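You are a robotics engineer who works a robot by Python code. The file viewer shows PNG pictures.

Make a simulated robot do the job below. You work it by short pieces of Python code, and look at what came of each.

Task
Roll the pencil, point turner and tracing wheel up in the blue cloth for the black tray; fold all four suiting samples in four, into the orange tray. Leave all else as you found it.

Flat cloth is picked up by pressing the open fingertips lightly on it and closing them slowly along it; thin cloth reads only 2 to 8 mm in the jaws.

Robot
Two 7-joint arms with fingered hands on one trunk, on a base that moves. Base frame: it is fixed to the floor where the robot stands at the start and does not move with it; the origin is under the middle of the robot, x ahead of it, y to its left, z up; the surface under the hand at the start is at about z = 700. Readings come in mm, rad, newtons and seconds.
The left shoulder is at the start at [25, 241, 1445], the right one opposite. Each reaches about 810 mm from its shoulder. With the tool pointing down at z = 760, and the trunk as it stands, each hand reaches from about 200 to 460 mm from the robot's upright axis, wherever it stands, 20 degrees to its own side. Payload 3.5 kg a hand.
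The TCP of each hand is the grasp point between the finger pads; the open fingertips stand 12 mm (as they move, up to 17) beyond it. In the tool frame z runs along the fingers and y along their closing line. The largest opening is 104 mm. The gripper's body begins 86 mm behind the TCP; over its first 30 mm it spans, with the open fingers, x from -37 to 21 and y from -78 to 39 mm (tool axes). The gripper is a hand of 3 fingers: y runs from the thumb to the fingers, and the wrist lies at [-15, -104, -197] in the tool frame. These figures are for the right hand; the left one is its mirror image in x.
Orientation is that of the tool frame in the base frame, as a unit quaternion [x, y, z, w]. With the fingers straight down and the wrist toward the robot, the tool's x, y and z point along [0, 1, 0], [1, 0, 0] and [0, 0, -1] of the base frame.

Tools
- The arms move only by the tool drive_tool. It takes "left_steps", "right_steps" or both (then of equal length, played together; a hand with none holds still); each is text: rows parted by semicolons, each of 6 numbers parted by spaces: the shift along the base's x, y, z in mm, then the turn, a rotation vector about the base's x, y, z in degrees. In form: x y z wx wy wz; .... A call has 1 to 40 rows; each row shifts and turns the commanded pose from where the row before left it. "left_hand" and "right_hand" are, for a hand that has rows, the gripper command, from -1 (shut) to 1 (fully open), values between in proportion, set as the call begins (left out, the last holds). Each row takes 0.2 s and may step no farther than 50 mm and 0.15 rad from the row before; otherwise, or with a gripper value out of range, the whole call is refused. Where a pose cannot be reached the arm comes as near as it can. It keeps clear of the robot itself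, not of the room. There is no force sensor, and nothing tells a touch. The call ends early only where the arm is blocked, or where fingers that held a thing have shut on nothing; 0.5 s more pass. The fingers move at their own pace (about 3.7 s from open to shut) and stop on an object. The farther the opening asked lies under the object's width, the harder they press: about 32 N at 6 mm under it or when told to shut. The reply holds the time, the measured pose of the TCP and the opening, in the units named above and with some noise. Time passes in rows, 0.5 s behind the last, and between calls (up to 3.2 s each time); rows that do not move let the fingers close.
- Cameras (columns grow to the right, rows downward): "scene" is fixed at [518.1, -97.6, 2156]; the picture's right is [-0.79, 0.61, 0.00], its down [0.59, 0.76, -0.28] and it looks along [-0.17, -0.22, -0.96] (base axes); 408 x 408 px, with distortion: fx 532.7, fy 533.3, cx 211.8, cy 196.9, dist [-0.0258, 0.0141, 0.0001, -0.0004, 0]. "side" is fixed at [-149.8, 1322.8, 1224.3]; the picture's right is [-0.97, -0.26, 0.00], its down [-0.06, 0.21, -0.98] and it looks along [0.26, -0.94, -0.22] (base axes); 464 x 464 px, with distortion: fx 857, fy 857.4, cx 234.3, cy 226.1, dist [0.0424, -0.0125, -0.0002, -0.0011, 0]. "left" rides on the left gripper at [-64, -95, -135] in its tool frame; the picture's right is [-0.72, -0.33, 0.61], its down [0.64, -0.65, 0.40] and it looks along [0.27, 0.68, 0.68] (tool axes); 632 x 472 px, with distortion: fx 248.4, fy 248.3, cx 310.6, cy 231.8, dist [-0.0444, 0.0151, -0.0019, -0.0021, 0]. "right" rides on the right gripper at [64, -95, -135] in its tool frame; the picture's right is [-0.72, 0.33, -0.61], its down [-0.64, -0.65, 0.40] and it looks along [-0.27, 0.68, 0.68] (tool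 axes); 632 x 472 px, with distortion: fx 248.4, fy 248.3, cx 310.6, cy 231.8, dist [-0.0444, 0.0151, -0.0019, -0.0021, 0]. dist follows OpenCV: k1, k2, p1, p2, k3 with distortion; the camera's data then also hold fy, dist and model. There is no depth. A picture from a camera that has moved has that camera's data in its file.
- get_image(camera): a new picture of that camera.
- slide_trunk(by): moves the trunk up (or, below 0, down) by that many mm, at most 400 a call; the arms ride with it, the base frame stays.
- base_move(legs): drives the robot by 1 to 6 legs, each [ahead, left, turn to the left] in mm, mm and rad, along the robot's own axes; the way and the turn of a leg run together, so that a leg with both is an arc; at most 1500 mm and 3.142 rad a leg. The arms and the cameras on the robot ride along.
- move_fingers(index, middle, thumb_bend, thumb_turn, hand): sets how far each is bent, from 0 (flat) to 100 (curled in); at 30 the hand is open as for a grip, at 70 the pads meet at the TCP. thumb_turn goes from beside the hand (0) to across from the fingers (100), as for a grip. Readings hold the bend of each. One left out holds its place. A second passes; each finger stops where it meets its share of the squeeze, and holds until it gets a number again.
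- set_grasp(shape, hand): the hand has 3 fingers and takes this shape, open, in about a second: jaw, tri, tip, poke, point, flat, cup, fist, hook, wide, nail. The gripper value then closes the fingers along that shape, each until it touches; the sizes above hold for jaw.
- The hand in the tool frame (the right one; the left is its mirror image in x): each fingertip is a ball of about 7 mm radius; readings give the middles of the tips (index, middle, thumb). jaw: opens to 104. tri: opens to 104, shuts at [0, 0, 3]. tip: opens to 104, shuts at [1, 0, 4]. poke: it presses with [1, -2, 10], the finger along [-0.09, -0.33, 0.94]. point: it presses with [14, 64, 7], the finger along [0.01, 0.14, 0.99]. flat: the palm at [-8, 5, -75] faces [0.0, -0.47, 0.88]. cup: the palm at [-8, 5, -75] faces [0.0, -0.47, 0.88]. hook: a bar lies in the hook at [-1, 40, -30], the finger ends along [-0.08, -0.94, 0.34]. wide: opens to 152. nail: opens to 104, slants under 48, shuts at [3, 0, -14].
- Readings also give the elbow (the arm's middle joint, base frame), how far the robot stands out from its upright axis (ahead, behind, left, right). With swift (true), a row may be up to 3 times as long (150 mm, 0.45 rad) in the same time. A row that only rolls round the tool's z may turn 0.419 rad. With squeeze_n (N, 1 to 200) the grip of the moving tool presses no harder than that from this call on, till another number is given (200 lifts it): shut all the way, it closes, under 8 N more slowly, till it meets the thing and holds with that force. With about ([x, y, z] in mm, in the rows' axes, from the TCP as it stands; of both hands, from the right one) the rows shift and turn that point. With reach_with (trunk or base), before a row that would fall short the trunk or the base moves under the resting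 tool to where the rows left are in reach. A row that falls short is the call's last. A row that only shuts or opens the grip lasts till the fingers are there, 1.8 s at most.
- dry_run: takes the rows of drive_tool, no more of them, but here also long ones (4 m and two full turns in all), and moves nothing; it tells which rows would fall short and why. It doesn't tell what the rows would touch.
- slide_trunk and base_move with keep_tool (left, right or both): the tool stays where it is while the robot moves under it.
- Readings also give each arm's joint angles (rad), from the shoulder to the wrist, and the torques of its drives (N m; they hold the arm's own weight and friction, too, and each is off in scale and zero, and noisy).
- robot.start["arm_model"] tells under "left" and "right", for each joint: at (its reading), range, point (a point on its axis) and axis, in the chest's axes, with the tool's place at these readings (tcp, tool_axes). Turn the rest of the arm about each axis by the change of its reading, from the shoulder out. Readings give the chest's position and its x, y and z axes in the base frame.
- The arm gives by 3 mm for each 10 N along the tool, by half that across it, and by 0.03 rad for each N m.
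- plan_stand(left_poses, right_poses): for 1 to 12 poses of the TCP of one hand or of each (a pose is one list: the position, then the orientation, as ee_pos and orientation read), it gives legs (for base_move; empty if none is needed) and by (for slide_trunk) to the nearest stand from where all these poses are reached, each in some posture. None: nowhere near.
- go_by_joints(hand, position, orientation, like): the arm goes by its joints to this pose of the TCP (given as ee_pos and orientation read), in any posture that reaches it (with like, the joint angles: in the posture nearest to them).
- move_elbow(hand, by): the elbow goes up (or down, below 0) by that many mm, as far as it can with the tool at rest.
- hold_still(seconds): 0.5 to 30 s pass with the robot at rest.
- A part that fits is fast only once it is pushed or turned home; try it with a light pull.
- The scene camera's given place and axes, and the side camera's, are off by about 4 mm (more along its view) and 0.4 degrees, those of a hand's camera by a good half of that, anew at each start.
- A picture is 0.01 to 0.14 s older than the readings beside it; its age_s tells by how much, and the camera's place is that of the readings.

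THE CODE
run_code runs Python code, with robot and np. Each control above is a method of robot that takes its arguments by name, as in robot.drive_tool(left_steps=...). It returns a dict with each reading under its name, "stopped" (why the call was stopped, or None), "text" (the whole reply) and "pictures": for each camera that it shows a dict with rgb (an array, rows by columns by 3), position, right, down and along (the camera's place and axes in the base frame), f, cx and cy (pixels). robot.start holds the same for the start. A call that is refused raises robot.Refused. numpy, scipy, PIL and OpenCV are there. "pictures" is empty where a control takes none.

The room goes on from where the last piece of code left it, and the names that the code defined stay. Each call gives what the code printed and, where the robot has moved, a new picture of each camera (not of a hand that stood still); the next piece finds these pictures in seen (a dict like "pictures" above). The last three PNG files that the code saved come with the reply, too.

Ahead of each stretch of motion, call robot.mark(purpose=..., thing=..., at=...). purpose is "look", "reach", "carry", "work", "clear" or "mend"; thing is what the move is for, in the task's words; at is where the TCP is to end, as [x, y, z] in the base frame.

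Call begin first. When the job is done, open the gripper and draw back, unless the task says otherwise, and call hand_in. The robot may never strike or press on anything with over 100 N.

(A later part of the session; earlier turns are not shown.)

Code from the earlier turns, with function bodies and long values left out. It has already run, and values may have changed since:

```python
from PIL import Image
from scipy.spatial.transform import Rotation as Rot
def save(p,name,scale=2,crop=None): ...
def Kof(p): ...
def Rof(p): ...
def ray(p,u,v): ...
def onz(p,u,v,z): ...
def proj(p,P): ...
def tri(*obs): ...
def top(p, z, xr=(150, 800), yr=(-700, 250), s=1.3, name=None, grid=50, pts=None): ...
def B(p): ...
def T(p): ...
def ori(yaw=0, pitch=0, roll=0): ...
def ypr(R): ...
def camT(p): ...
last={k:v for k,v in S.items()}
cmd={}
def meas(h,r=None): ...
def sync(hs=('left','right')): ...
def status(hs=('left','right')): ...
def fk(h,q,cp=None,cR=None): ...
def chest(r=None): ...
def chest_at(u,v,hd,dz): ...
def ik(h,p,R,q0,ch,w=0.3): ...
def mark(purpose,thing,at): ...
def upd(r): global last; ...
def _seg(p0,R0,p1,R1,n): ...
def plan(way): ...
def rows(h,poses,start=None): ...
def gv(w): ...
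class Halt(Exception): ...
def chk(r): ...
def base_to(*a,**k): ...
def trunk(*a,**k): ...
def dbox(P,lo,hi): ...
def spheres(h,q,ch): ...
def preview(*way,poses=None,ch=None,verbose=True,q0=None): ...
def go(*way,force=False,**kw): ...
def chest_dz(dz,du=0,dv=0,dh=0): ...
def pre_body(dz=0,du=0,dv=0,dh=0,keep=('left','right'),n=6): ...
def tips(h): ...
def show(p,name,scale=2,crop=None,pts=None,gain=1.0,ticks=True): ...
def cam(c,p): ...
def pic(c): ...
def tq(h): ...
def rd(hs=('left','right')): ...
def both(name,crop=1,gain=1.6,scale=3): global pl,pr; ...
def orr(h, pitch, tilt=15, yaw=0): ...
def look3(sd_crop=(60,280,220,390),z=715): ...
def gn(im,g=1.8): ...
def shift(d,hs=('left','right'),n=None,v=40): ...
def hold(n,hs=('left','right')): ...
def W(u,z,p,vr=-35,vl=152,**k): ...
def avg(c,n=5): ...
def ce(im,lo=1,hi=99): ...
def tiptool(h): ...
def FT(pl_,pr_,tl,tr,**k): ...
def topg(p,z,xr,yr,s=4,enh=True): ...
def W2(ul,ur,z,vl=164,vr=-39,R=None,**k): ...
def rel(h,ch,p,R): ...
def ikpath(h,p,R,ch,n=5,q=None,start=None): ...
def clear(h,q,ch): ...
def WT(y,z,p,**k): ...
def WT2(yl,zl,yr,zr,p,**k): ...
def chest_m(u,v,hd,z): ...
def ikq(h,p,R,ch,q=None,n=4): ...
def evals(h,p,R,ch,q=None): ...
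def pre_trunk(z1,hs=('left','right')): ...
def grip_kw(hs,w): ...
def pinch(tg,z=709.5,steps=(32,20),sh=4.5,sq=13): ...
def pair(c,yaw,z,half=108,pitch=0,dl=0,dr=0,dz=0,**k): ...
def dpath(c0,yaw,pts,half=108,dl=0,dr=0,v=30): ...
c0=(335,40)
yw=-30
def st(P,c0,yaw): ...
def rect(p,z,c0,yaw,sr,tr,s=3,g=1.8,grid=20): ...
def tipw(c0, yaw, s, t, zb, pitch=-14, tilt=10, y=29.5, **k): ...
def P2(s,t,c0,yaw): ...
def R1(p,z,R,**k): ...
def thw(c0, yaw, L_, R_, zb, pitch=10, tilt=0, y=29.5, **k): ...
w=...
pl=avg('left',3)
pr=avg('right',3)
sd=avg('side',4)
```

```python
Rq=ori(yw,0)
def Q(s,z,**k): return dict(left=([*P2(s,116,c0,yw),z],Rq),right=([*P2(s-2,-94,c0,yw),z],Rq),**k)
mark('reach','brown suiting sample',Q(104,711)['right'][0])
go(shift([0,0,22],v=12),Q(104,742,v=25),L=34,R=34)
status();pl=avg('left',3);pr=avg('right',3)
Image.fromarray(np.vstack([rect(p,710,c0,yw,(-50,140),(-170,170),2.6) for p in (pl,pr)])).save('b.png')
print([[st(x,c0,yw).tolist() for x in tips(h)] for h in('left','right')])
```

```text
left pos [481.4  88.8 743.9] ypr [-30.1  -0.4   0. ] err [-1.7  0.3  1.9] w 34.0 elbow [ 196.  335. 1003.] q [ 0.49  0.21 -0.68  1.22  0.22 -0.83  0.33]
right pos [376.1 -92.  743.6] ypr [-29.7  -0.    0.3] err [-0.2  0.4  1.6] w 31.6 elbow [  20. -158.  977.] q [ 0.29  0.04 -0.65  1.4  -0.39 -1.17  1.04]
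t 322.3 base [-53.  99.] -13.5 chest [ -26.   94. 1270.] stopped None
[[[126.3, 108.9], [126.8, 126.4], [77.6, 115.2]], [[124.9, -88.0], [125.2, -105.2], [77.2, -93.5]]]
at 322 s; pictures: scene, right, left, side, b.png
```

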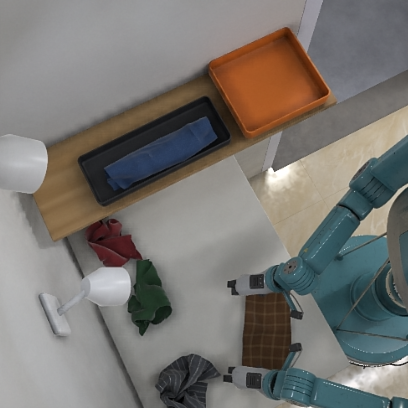

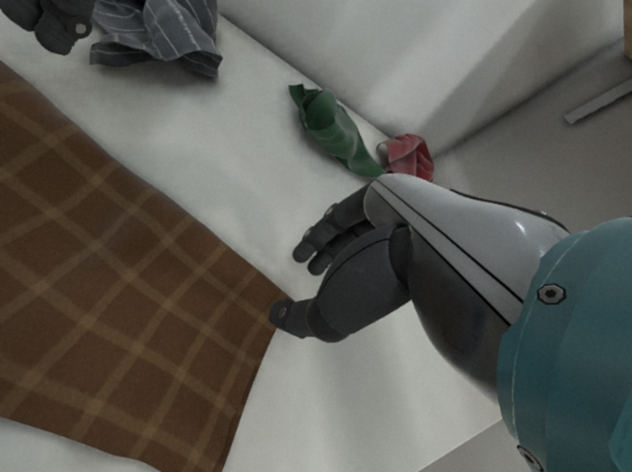

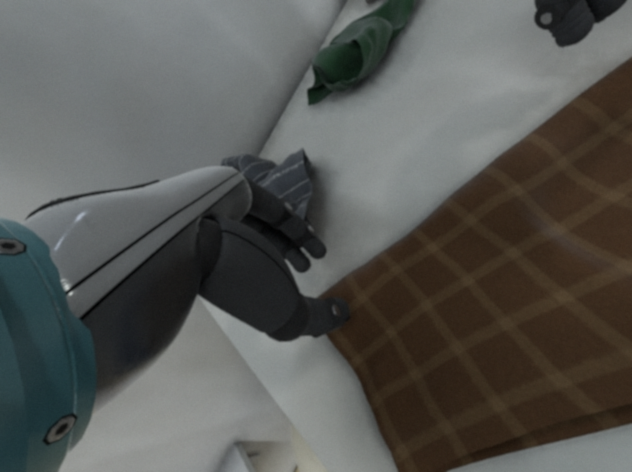

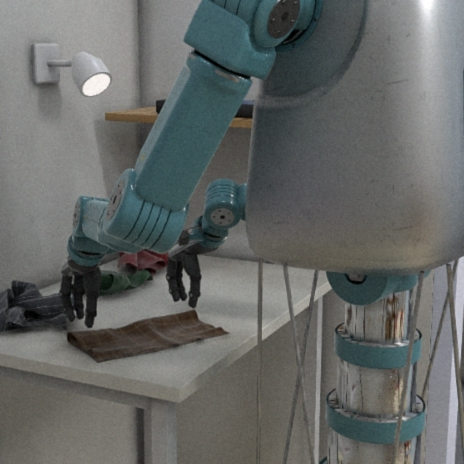

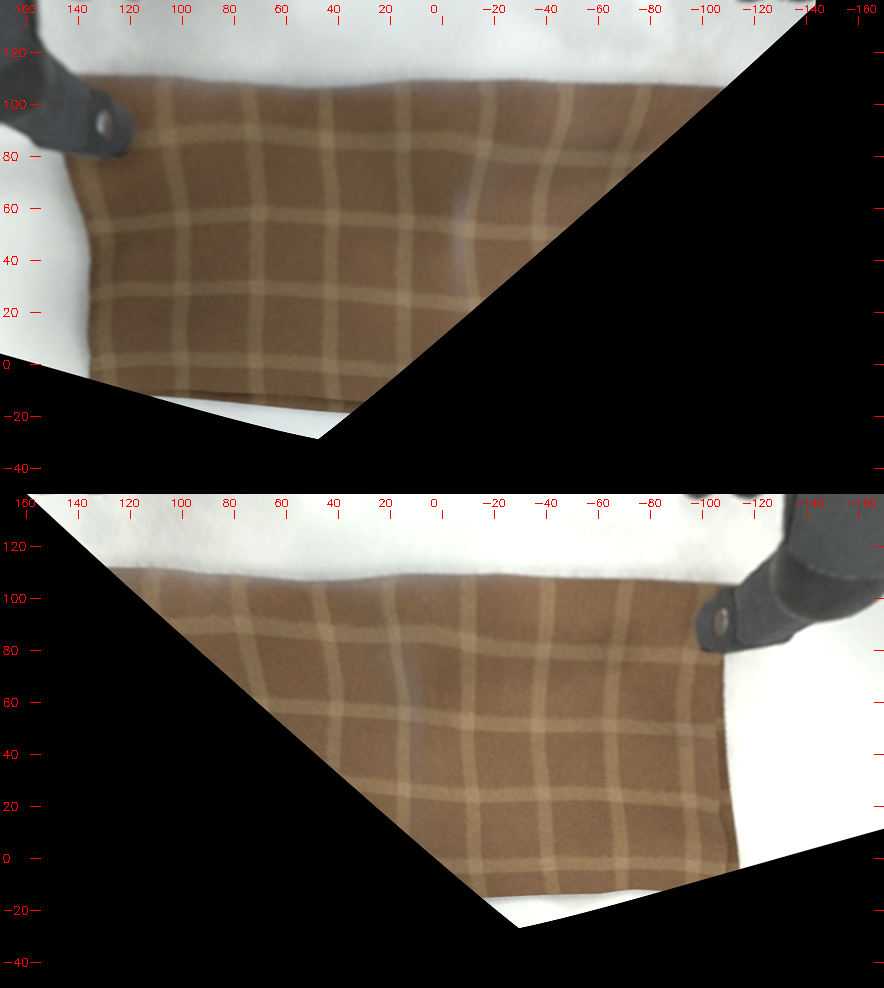

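```python
def Q(s,z,**k): return dict(left=([*P2(s,117,c0,yw),z],Rq),right=([*P2(s-5,-89,c0,yw),z],Rq),**k)
go(Q(103,722,v=14),Q(103,711,n=2))
go(Q(97,711,n=2),L=20,R=20,squeeze_n=7)
go(Q(90,711.5,n=2),Q(89,712,n=3),L=0,R=0,squeeze_n=7)
go(Q(89,714,n=2),L=0,R=0,squeeze_n=13)
go(Q(92,740,n=4))
status();print(tiptool('left').round(1),tiptool('right').round(1));both('a.png',2,2.2);sd=avg('side',4);show(sd,'c.png',6,(50,280,250,380),None,1.8)
```

```text
left pos [471.7  95.9 741.2] ypr [-30.1  -0.3  -0. ] err [-1.4  0.6  1.2] w 4.3 elbow [ 189.  346. 1001.] q [ 0.46  0.24 -0.69  1.27  0.21 -0.83  0.35]
right pos [365.  -80.  741.3] ypr [-29.7   0.1   0.3] err [-0.8  0.6  1.3] w 5.1 elbow [  12. -154.  976.] q [ 0.26  0.03 -0.68  1.42 -0.42 -1.18  1.07]
t 328.3 base [-53.  99.] -13.5 chest [ -26.   94. 1270.] stopped None
[[-7.3  7.4  4.2]
 [11.2  7.1  2.3]
 [-0.8 -5.4  1.4]] [[  6.3   8.8   2.8]
 [-11.    8.9   2.8]
 [  1.4  -4.4   1.3]]
at 328 s; pictures: scene, right, left, side, a.png, c.png
```

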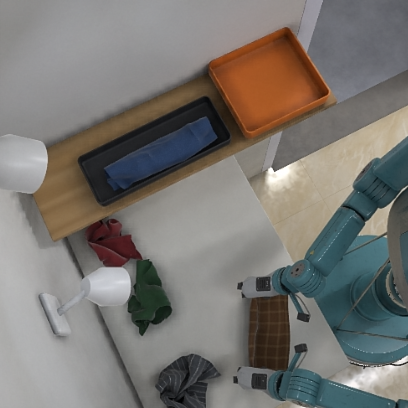

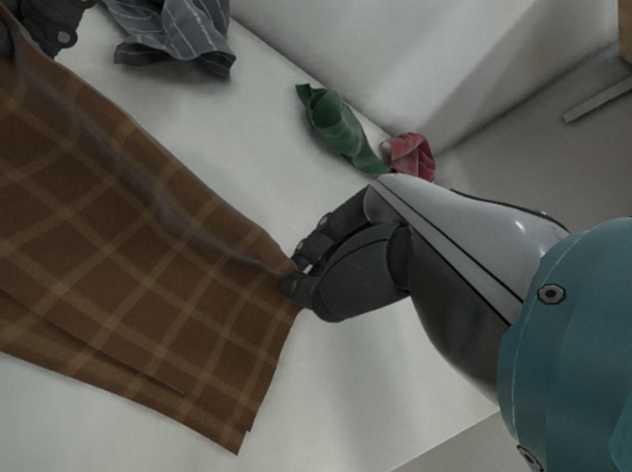

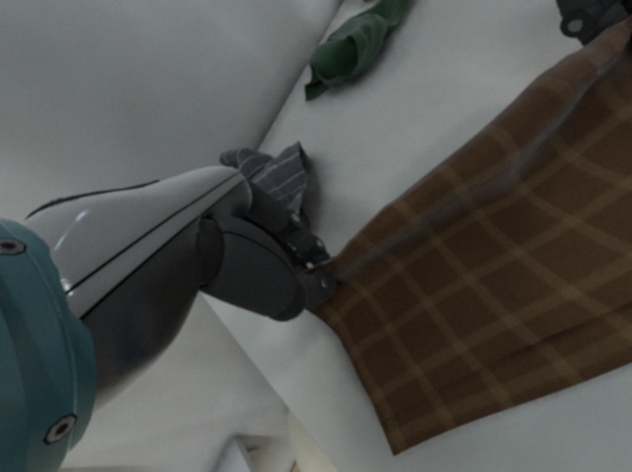

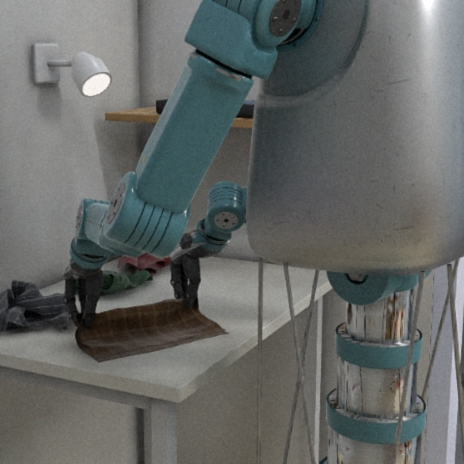

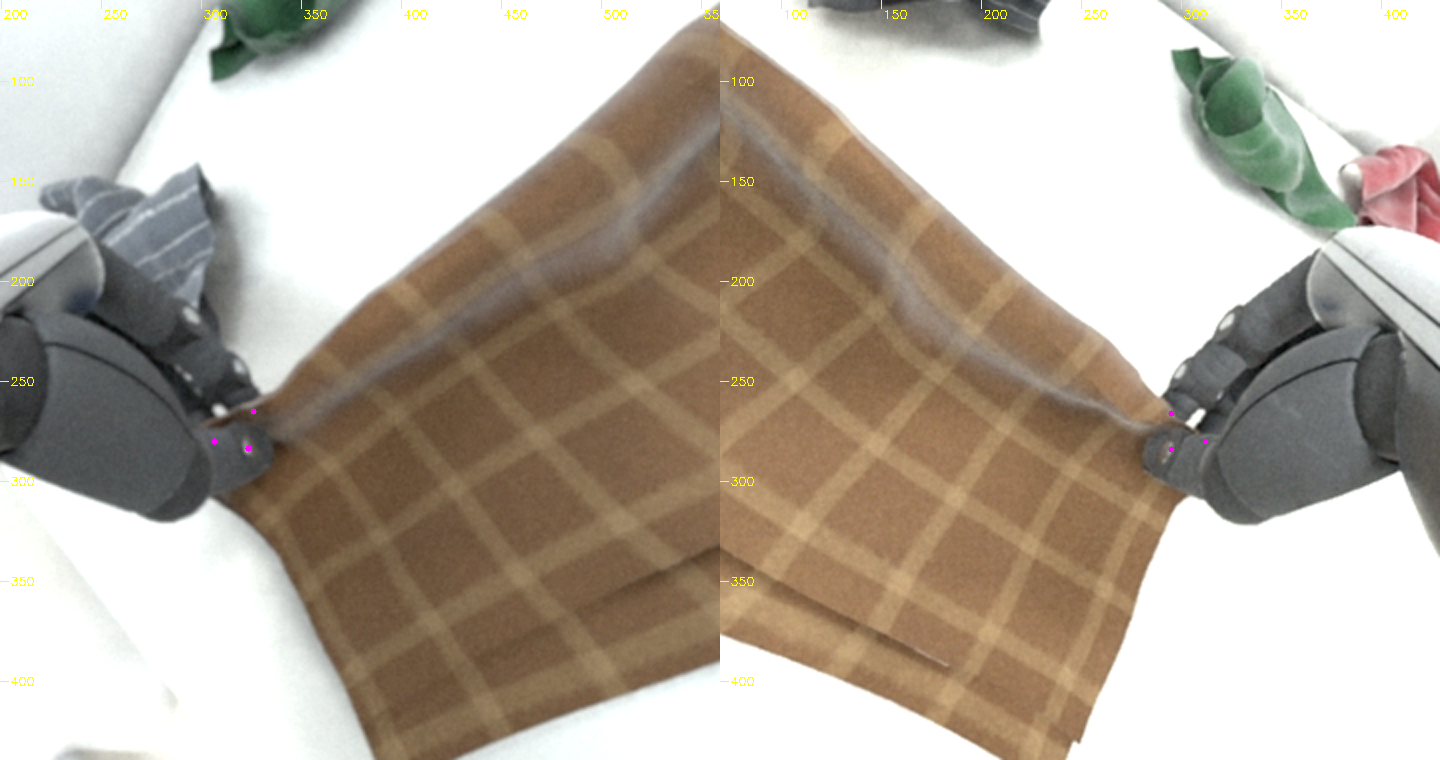

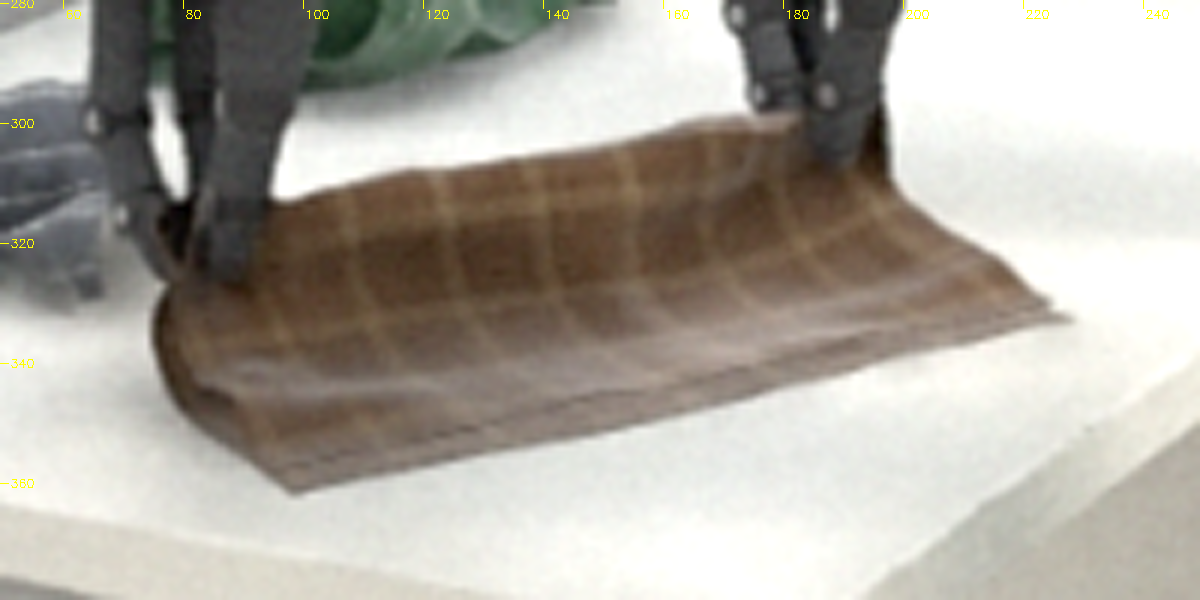

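```python
c1=(300,99)
w=[pair((385,35),-24,800,103,-4,v=25),pair((335,80),-8,848,103,-10,v=25),pair(c1,0,848,103,-12,v=25)]+dpath(c1,0,[(8,828,-12),(45,795,-16),(85,762,-24),(118,735,-32),(128,724,-35)],103,v=22)
preview(*w)
mark('carry','brown suiting sample',w[-1]['right'][0])
go(*w)
status();both('a.png',2,2.2);sd=avg('side',4);show(sd,'c.png',6,(40,300,240,400),None,1.8)
Image.fromarray(np.vstack([rect(p,703,(0,0),0,(260,460),(-60,260),2.6) for p in (pl,pr)])).save('b.png')
```

```text
left 22 rows; clearance (59, 'table', 14, 21) ik err 0.0 end elbow [ 244.  373. 1042.] q [ 0.68  0.39 -0.89  1.06  0.7  -1.27  0.71] ext 530
right 22 rows; clearance (76, 'table', 14, 21) ik err 29.1 end elbow [ 186.  -84. 1107.] q [ 0.94 -0.36 -0.37  0.2   0.04 -0.98  0.27] ext 583
Traceback (most recent call last):
  File "code128", line 5, in <module>
    go(*w)
    ~~^^^^
  File "code7", line 42, in go
    if w[0]<8 or e>6: raise Halt(f'precheck {h} {w} {e}')
                      ^^^^^^^^^^^^^^^^^^^^^^^^^^^^^^^^^^^
Halt: precheck right (76, 'table', 14, 21) 29.084289964886448
at 328 s; pictures: none, as the robot has not moved
```

```python
def chest_m(u,v,hd,z):
    k=np.interp(z,[1100,1200,1267,1445,1700],[12,7.6,4.8,0,0]);f=np.interp(z,[1100,1200,1267,1445,1700],[72,47,29,5,4])
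    R=(Rot.from_euler('z',hd,degrees=True)*Rot.from_euler('y',k,degrees=True)).as_matrix()
    return np.array([u,v,z])+Rot.from_euler('z',hd,degrees=True).apply([f,0,0]),R
ch=chest_m(-53,99,-13.5,1195)
c1=(298,99)
w=[pair((385,35),-24,800,103,-4,v=25),pair((335,80),-8,848,103,-12,v=25),pair(c1,0,848,103,-16,v=25)]+dpath(c1,0,[(8,828,-16),(45,795,-18),(85,762,-22),(118,735,-26),(126,723,-28)],103,v=22)
q0={h:ik(h,*cmd[h],last[h+'_joint angles'],ch)[0] for h in('left','right')}
preview(*w,ch=ch,q0=q0)
for p in (35,45): print(evals('left',[357,215,703],ori(-90,p),ch),evals('left',[357,215,703],ori(-75,p),ch))
print(evals('left',[357,-10,722],ori(-90,-25),ch),evals('right',[357,90,712],ori(90,0),ch),evals('right',[357,90,712],ori(75,0),ch))
```

```text
left 22 rows; clearance (65, 'table', 14, 21) ik err 0.0 end elbow [260. 439. 991.] q [ 0.74  0.65 -1.01  1.61  0.71 -1.4   1.03] ext 443
right 22 rows; clearance (65, 'table', 14, 21) ik err 0.0 end elbow [ 162. -112.  972.] q [ 0.77 -0.24 -0.57  0.93  0.1  -1.43  0.36] ext 544
l e0 ext501 m1.15@5 c(72, 'table', 14) el[ 218.  513. 1016.] l e0 ext471 m1.06@3 c(71, 'table', 14) el[ 161.  532. 1000.]
l e0 ext533 m0.87@5 c(74, 'table', 14) el[202. 490. 982.] l e0 ext502 m1.11@5 c(73, 'table', 14) el[134. 506. 965.]
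l e0 ext503 m0.51@1 c(66, 'table', 14) el[ 302.  265. 1006.] r e0 ext520 m0.47@1 c(69, 'table', 14) el[ 173. -196.  985.] r e0 ext499 m0.50@1 c(69, 'table', 14) el[ 135. -196.  952.]
at 328 s; pictures: none, as the robot has not moved
```

```python
mark('carry','brown suiting sample',w[-1]['right'][0])
trunk(-75,keep='both')
status()
go(*w)
status();both('a.png',2,2.2);sd=avg('side',4);show(sd,'c.png',6,(40,300,240,400),None,1.8)
Image.fromarray(np.vstack([rect(p,703,(0,0),0,(260,460),(-60,260),2.6) for p in (pl,pr)])).save('b.png')
```

```text
left pos [471.9  96.  742. ] ypr [-30.1  -0.1   0. ] err [0. 0. 0.] w 2.2 elbow [201. 367. 925.] q [ 0.47  0.32 -0.65  1.64  0.22 -1.12  0.39]
right pos [365.3 -80.1 741.4] ypr [-29.7   0.1   0.3] err [0. 0. 0.] w 5.1 elbow [  16. -162.  896.] q [ 0.26  0.05 -0.67  1.76 -0.4  -1.44  0.95]
t 329.9 base [-53.  99.] -13.5 chest [  -7.   89. 1195.] stopped None
left pos [424.6 201.8 722.8] ypr [ -0.1 -28.2   0.1] err [ 0.6 -0.2 -0.2] w 2.2 elbow [213. 398. 938.] q [ 0.5   0.42 -0.56  1.6   0.44 -1.58  0.75]
right pos [423.8  -3.5 722.8] ypr [  0.  -28.4  -0.3] err [-0.2  0.5 -0.2] w 5.1 elbow [ 188. -157.  998.] q [ 0.95 -0.07 -1.06  0.91  0.57 -1.34  0.61]
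t 334.7 base [-53.  99.] -13.5 chest [  -7.   89. 1195.] stopped None
at 335 s; pictures: scene, right, left, side, a.png, c.png, b.png
```

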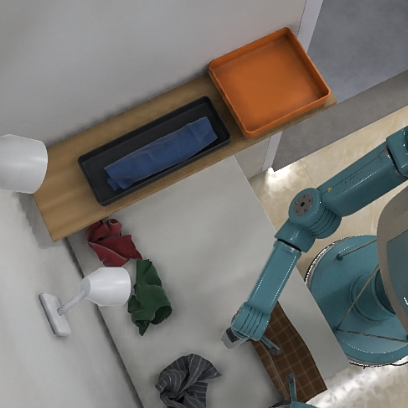

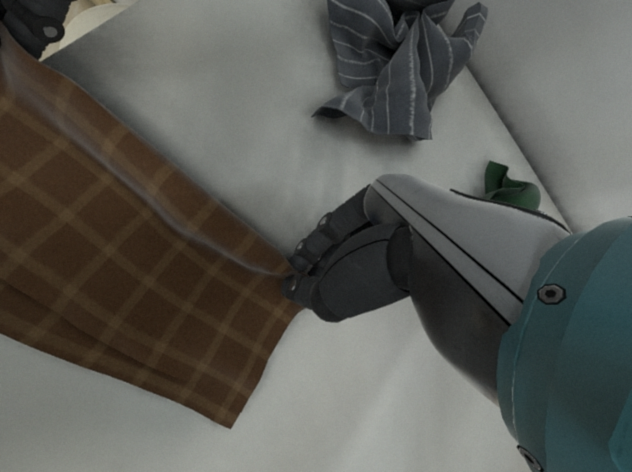

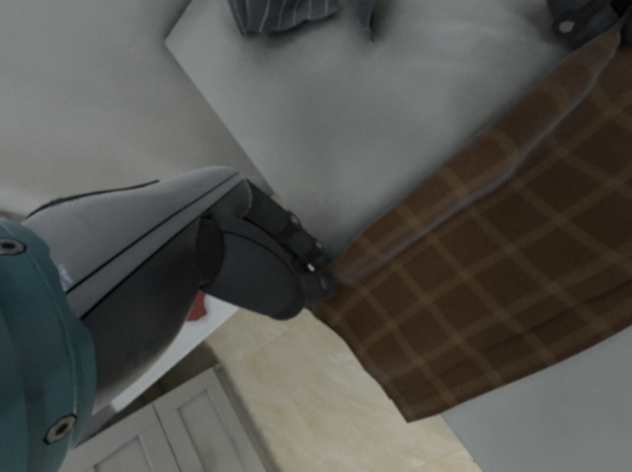

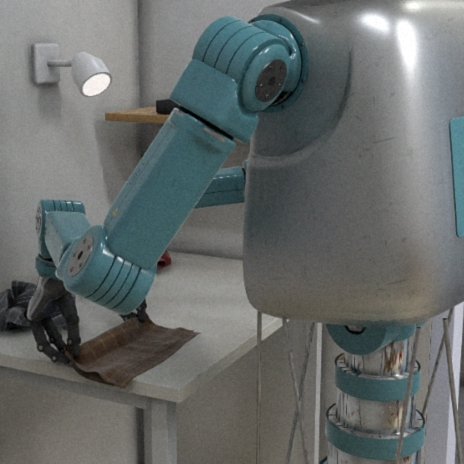

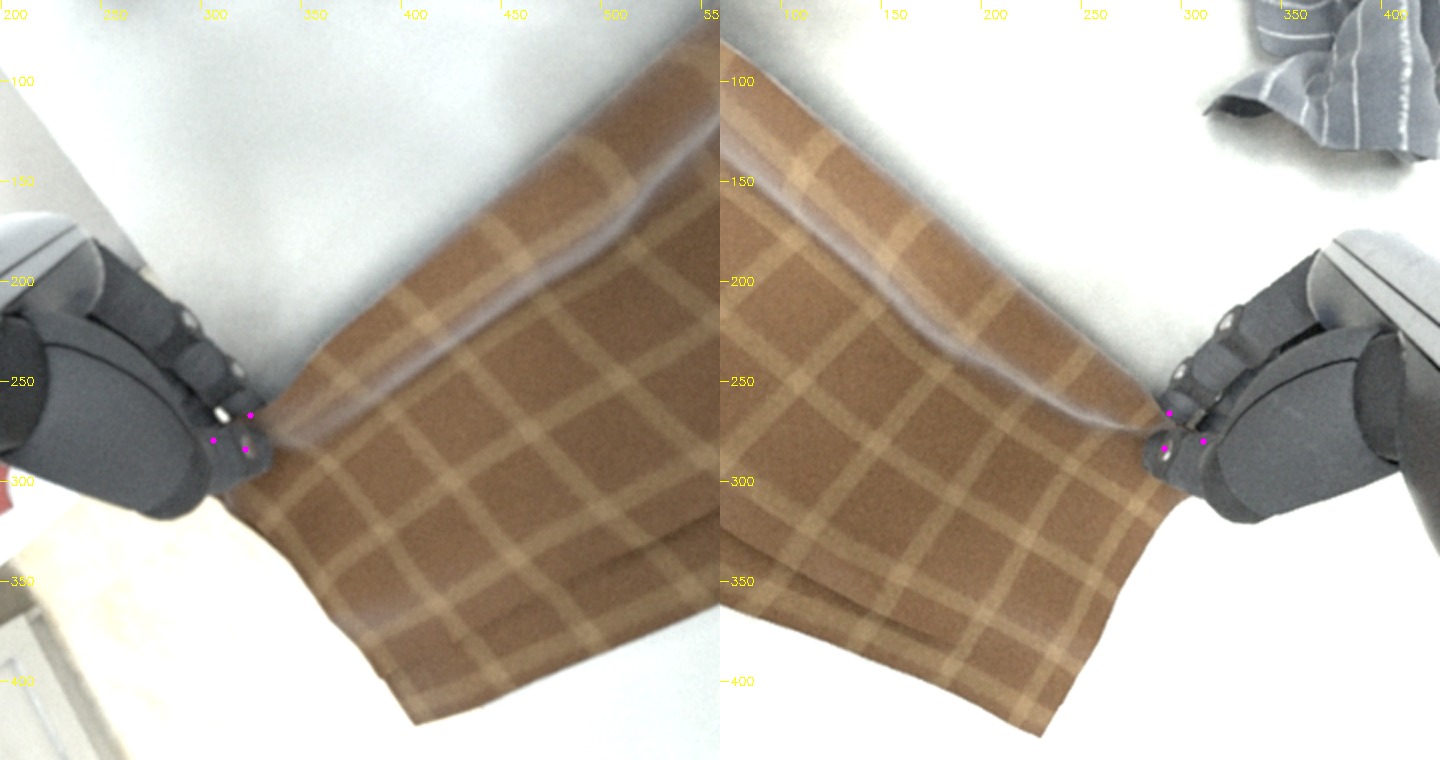

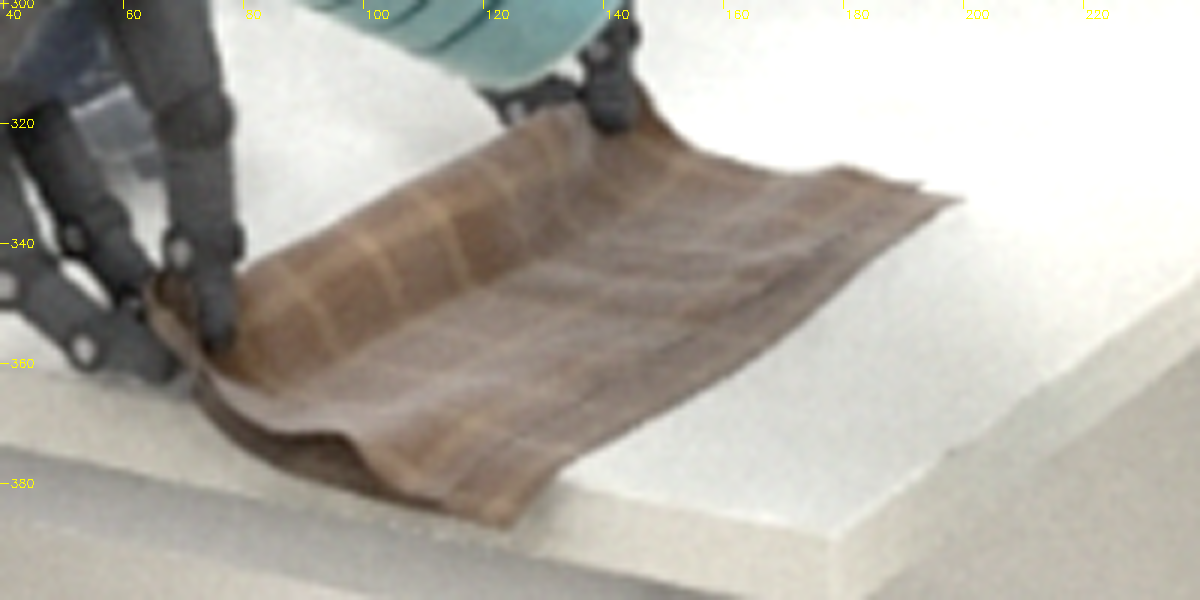

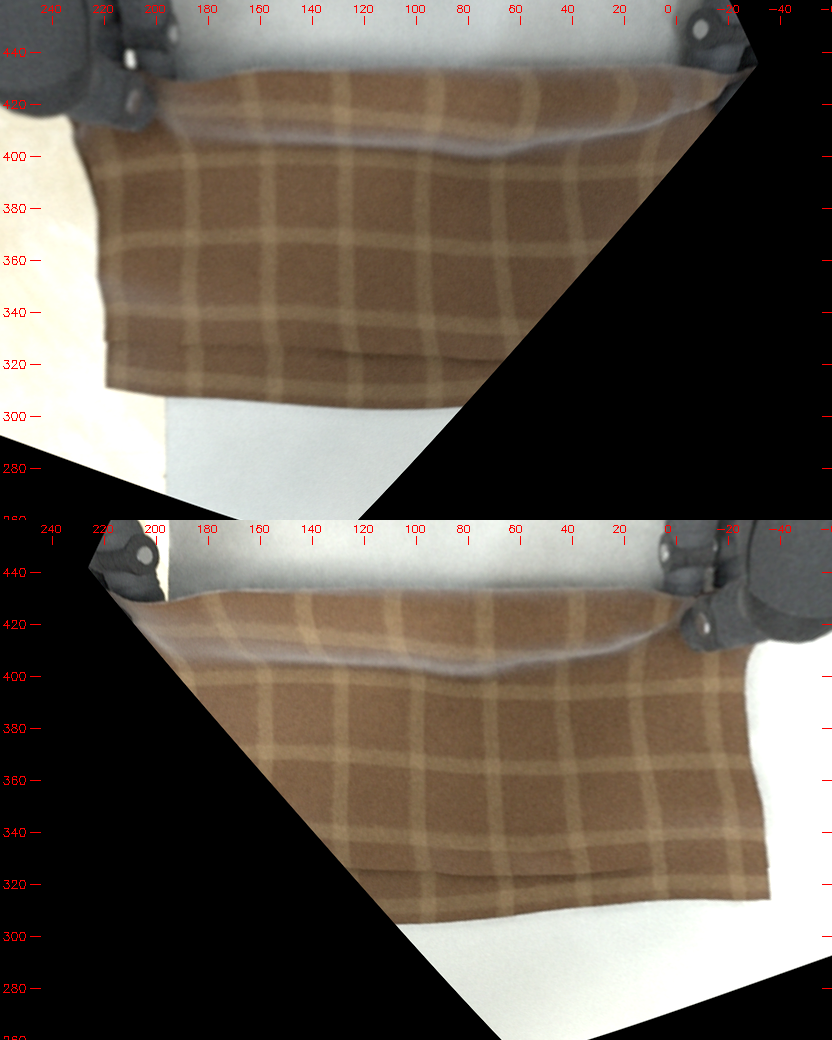

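```python
go(pair((428,105),0,722,103,-28,n=2))
mark('work','brown suiting sample',(360,10,716))
go(pair((434,105),0,725,103,-26,n=4),L=24,R=24)
O=(0,0)
w=[pair((432,103),0,752,100,-16,v=14),thw(O,0,(352,170),(352,5),735,v=30),thw(O,0,(348,168),(348,5),712,v=16)]
preview(*w);go(*w,L=44,R=44)
status();both('a.png',2,2.2);sd=avg('side',4);show(sd,'c.png',6,(40,300,240,400),None,1.8)
Image.fromarray(np.vstack([rect(p,703,(0,0),0,(260,460),(-60,260),2.6) for p in (pl,pr)])).save('b.png')
```

```text
left 8 rows; clearance (85, 'table', 14, 7) ik err 0.0 end elbow [104. 428. 913.] q [ 0.1   0.46 -0.78  2.   -0.46 -1.28  1.18] ext 362
right 8 rows; clearance (60, 'shelf', 5, 4) ik err 0.0 end elbow [ 101. -249.  946.] q [ 0.71  0.31 -1.41  1.69 -0.17 -1.19  1.29] ext 428
left pos [377.6 168.1 726.8] ypr [ 0.  10.   0.2] err [ 1.1  0.1 -0.5] w 42.9 elbow [108. 430. 913.] q [ 0.11  0.46 -0.79  2.   -0.45 -1.29  1.2 ]
right pos [376.    5.5 727.5] ypr [-0.2  9.8 -0.2] err [-0.5  0.5  0.2] w 42.9 elbow [ 112. -252.  954.] q [ 0.76  0.31 -1.48  1.69 -0.14 -1.21  1.35]
t 339.9 base [-53.  99.] -13.5 chest [  -7.   89. 1195.] stopped None
at 340 s; pictures: scene, right, left, side, a.png, c.png, b.png
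```

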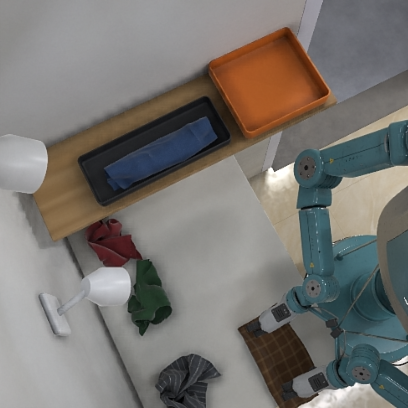

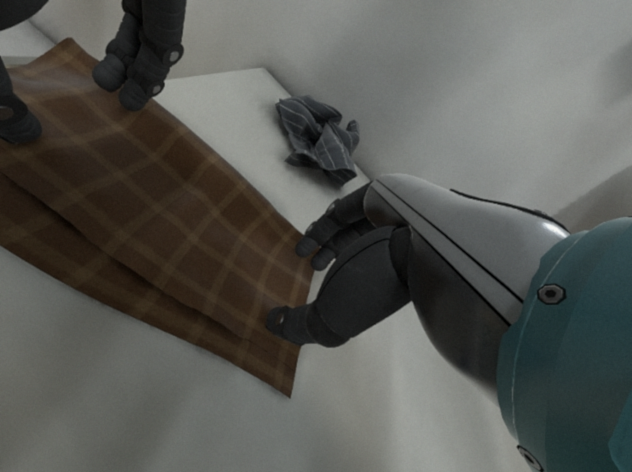

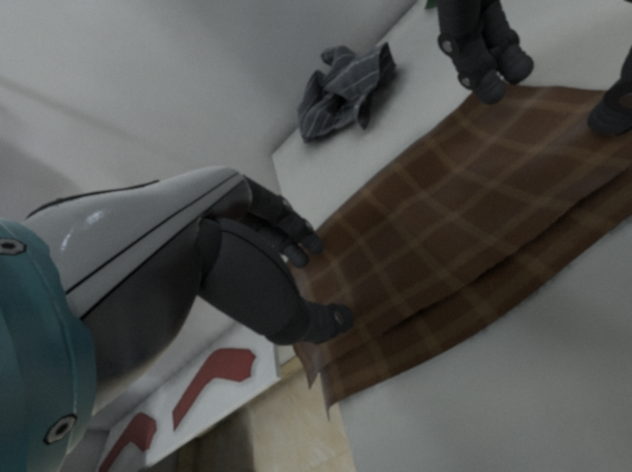

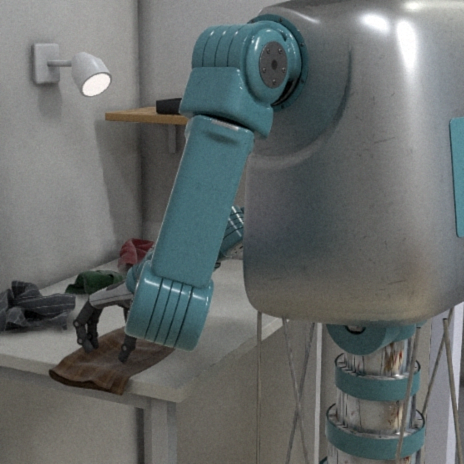

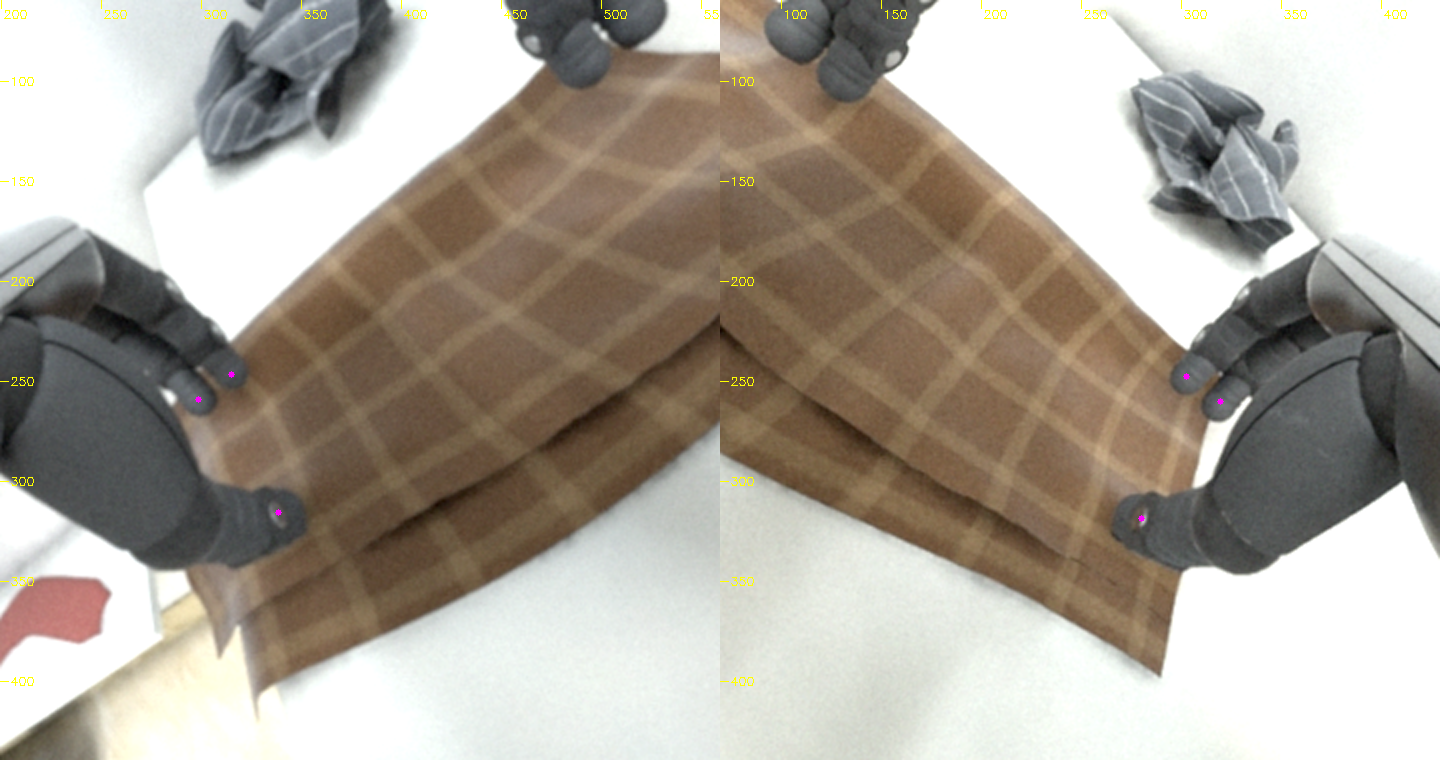

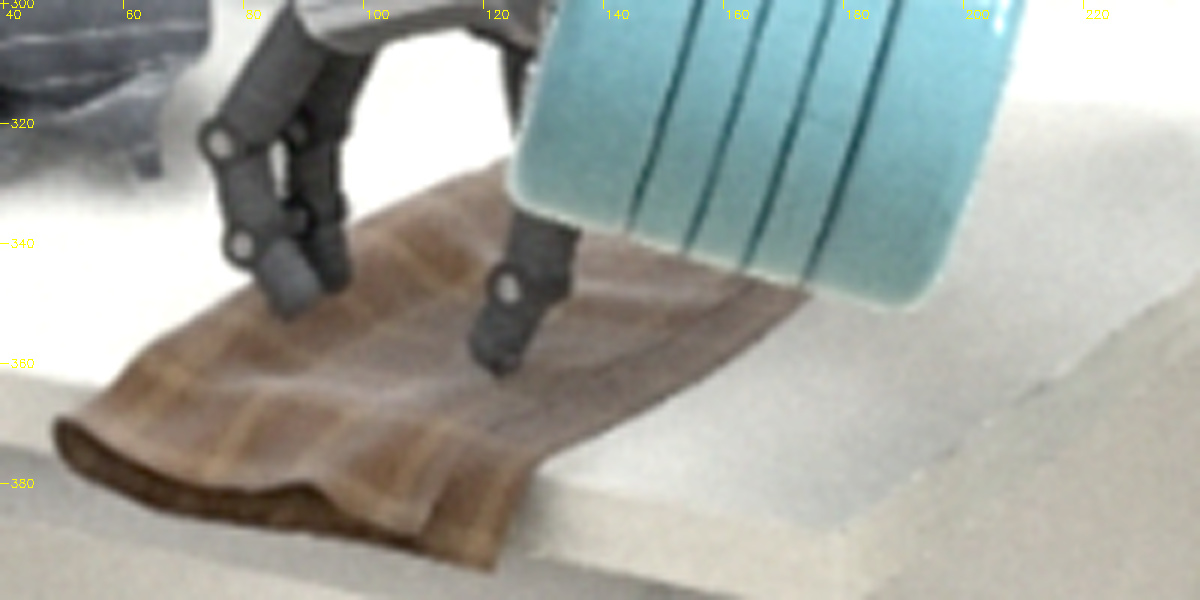

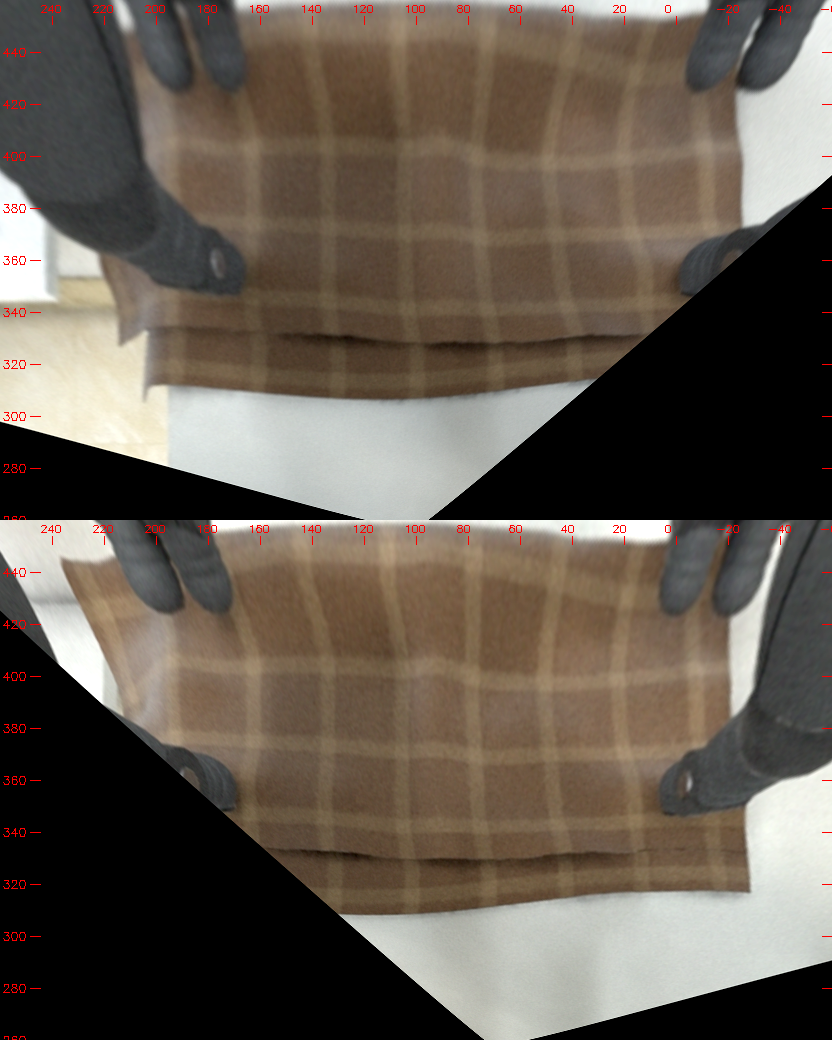

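```python
go(thw(O,0,(350,168),(350,5),700,v=7),thw(O,0,(328,168),(331,5),700,v=6))
status();pl=avg('left',2);pr=avg('right',2)
Image.fromarray(np.vstack([rect(p,703,(0,0),0,(260,460),(-60,260),2.6) for p in (pl,pr)])).save('b.png')
```

```text
left pos [358.3 167.2 717.8] ypr [ 0.1  9.9 -0.1] err [ 1.8 -0.8  2.5] w 42.9 elbow [ 94. 431. 913.] q [ 0.06  0.46 -0.81  2.   -0.51 -1.27  1.23]
right pos [359.2   5.6 717.9] ypr [-0.1  9.8 -0.2] err [-0.3  0.6  2.6] w 44.3 elbow [ 103. -255.  950.] q [ 0.73  0.32 -1.51  1.71 -0.19 -1.21  1.38]
t 341.6 base [-53.  99.] -13.5 chest [  -7.   89. 1196.] stopped None
at 342 s; pictures: scene, right, left, side, b.png
```

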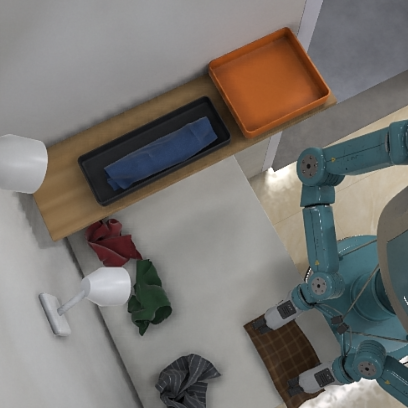

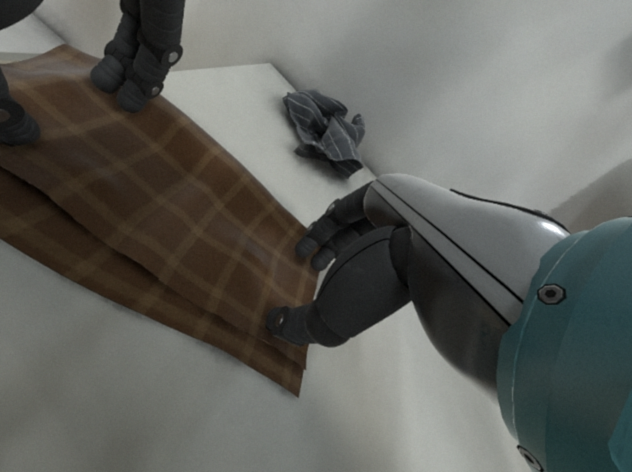

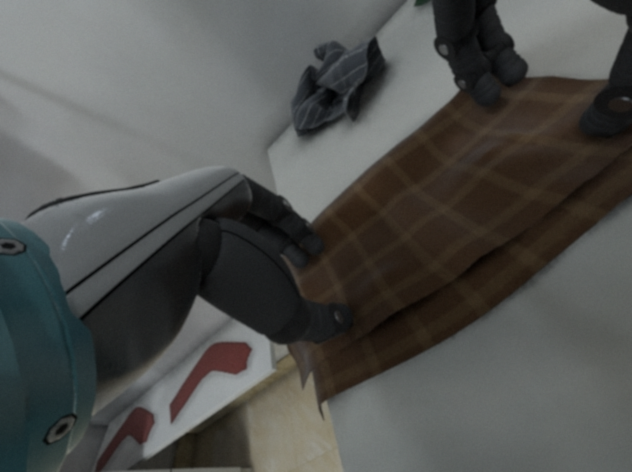

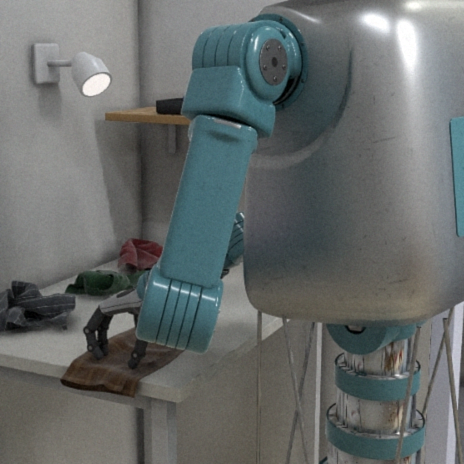

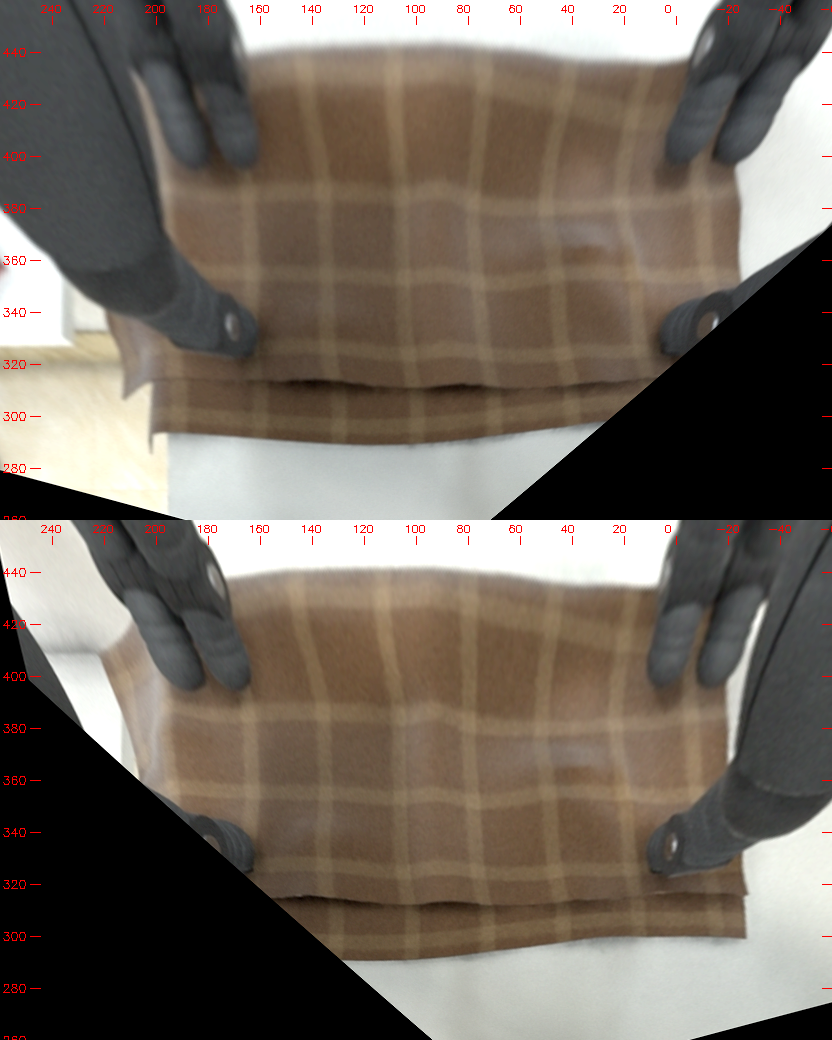

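```python
R0=ori(0,0)
def Q(ul,ur,z,**k): return dict(left=([ul,168,z],R0),right=([ur,3,z],R0),**k)
go(dict(left=([345,168,734],ori(0,5)),right=([347,4,734],ori(0,5)),n=2),Q(328,333,724,n=2),Q(328,333,711,n=3))
go(Q(318.5,324.5,711,n=4),L=24,R=26,squeeze_n=30)
status();pl=avg('left',2);pr=avg('right',2)
Image.fromarray(np.vstack([rect(p,703,(0,0),0,(260,460),(-60,260),2.6) for p in (pl,pr)])).save('b.png')
```

```text
left pos [318.8 167.5 711.2] ypr [0.  0.2 0.1] err [ 0.3 -0.5  0.2] w 19.2 elbow [ 88. 432. 913.] q [ 0.04  0.46 -0.8   2.06 -0.35 -1.38  1.16]
right pos [323.6   3.  711. ] ypr [-0.2 -0.3 -0.4] err [-0.9 -0.   0. ] w 24.3 elbow [ 100. -260.  950.] q [ 0.72  0.34 -1.47  1.77  0.   -1.29  1.29]
t 345.0 base [-53.  99.] -13.5 chest [  -7.   89. 1196.] stopped None
at 345 s; pictures: scene, right, left, side, b.png
```

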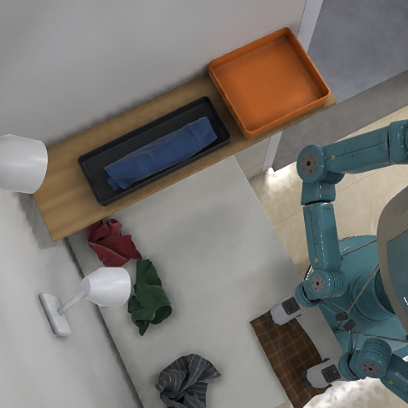

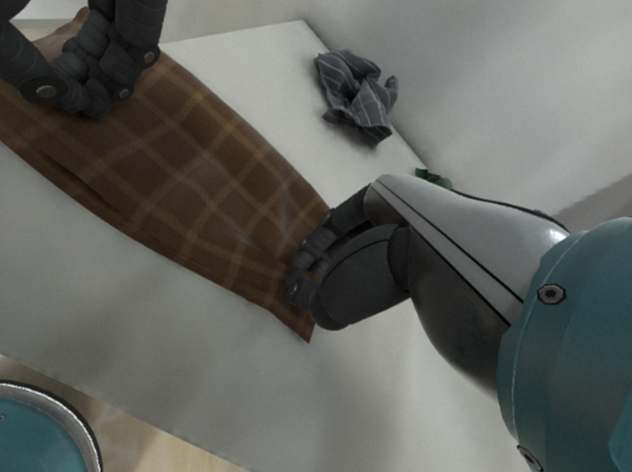

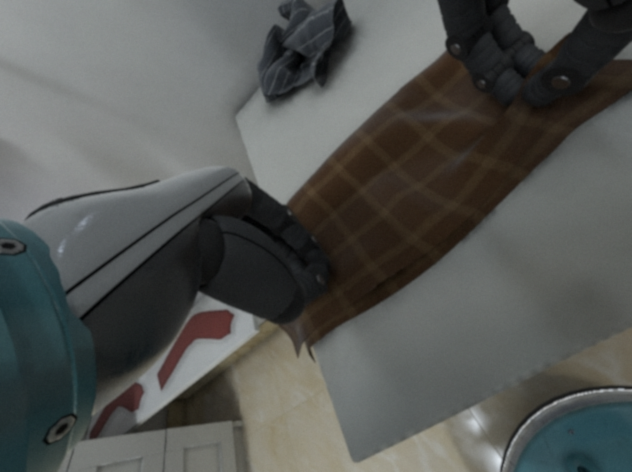

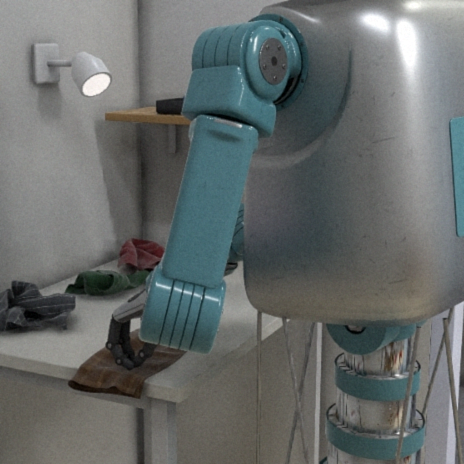

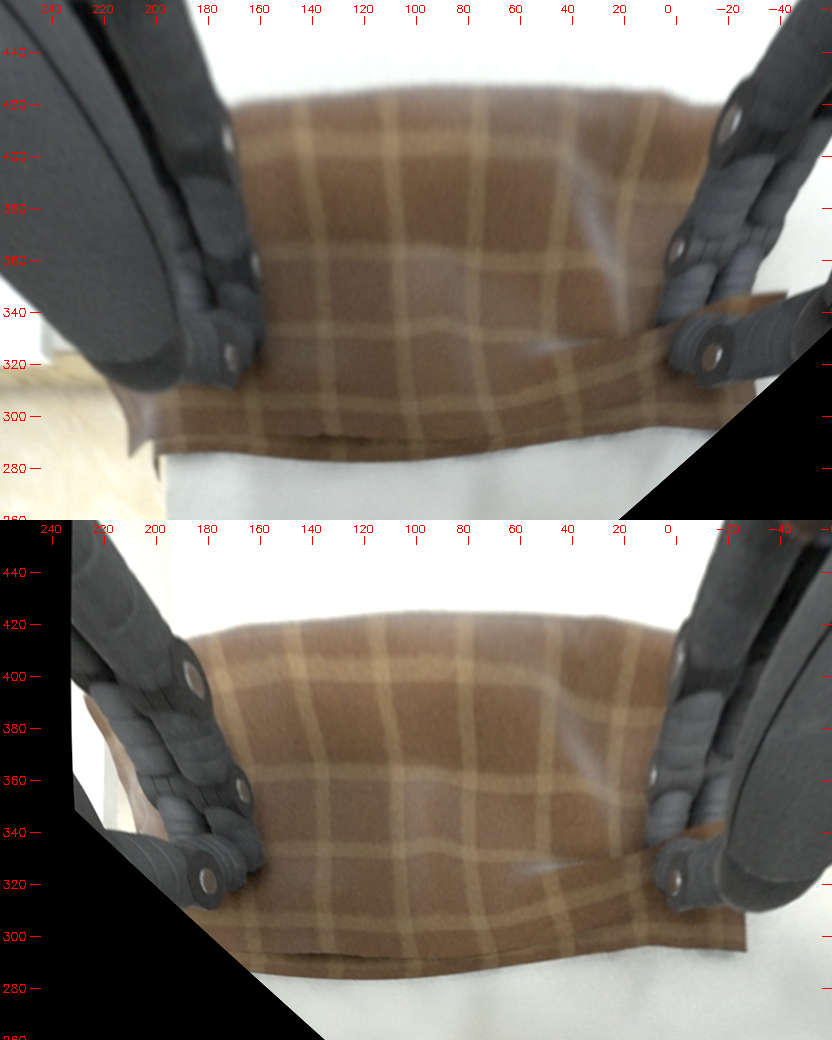

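```python
sync(); status(['left','right'])
both('a.png',2,1.0)
```

```text
left pos [318.8 167.5 711.2] ypr [0.  0.2 0.1] err [0. 0. 0.] w 19.2 elbow [ 88. 432. 913.] q [ 0.04  0.46 -0.8   2.06 -0.35 -1.38  1.16]
right pos [323.6   3.  711. ] ypr [-0.2 -0.3 -0.4] err [0. 0. 0.] w 24.3 elbow [ 100. -260.  950.] q [ 0.72  0.34 -1.47  1.77  0.   -1.29  1.29]
t 345.0 base [-53.  99.] -13.5 chest [  -7.   89. 1196.] stopped None
at 346 s; pictures: a.png
```

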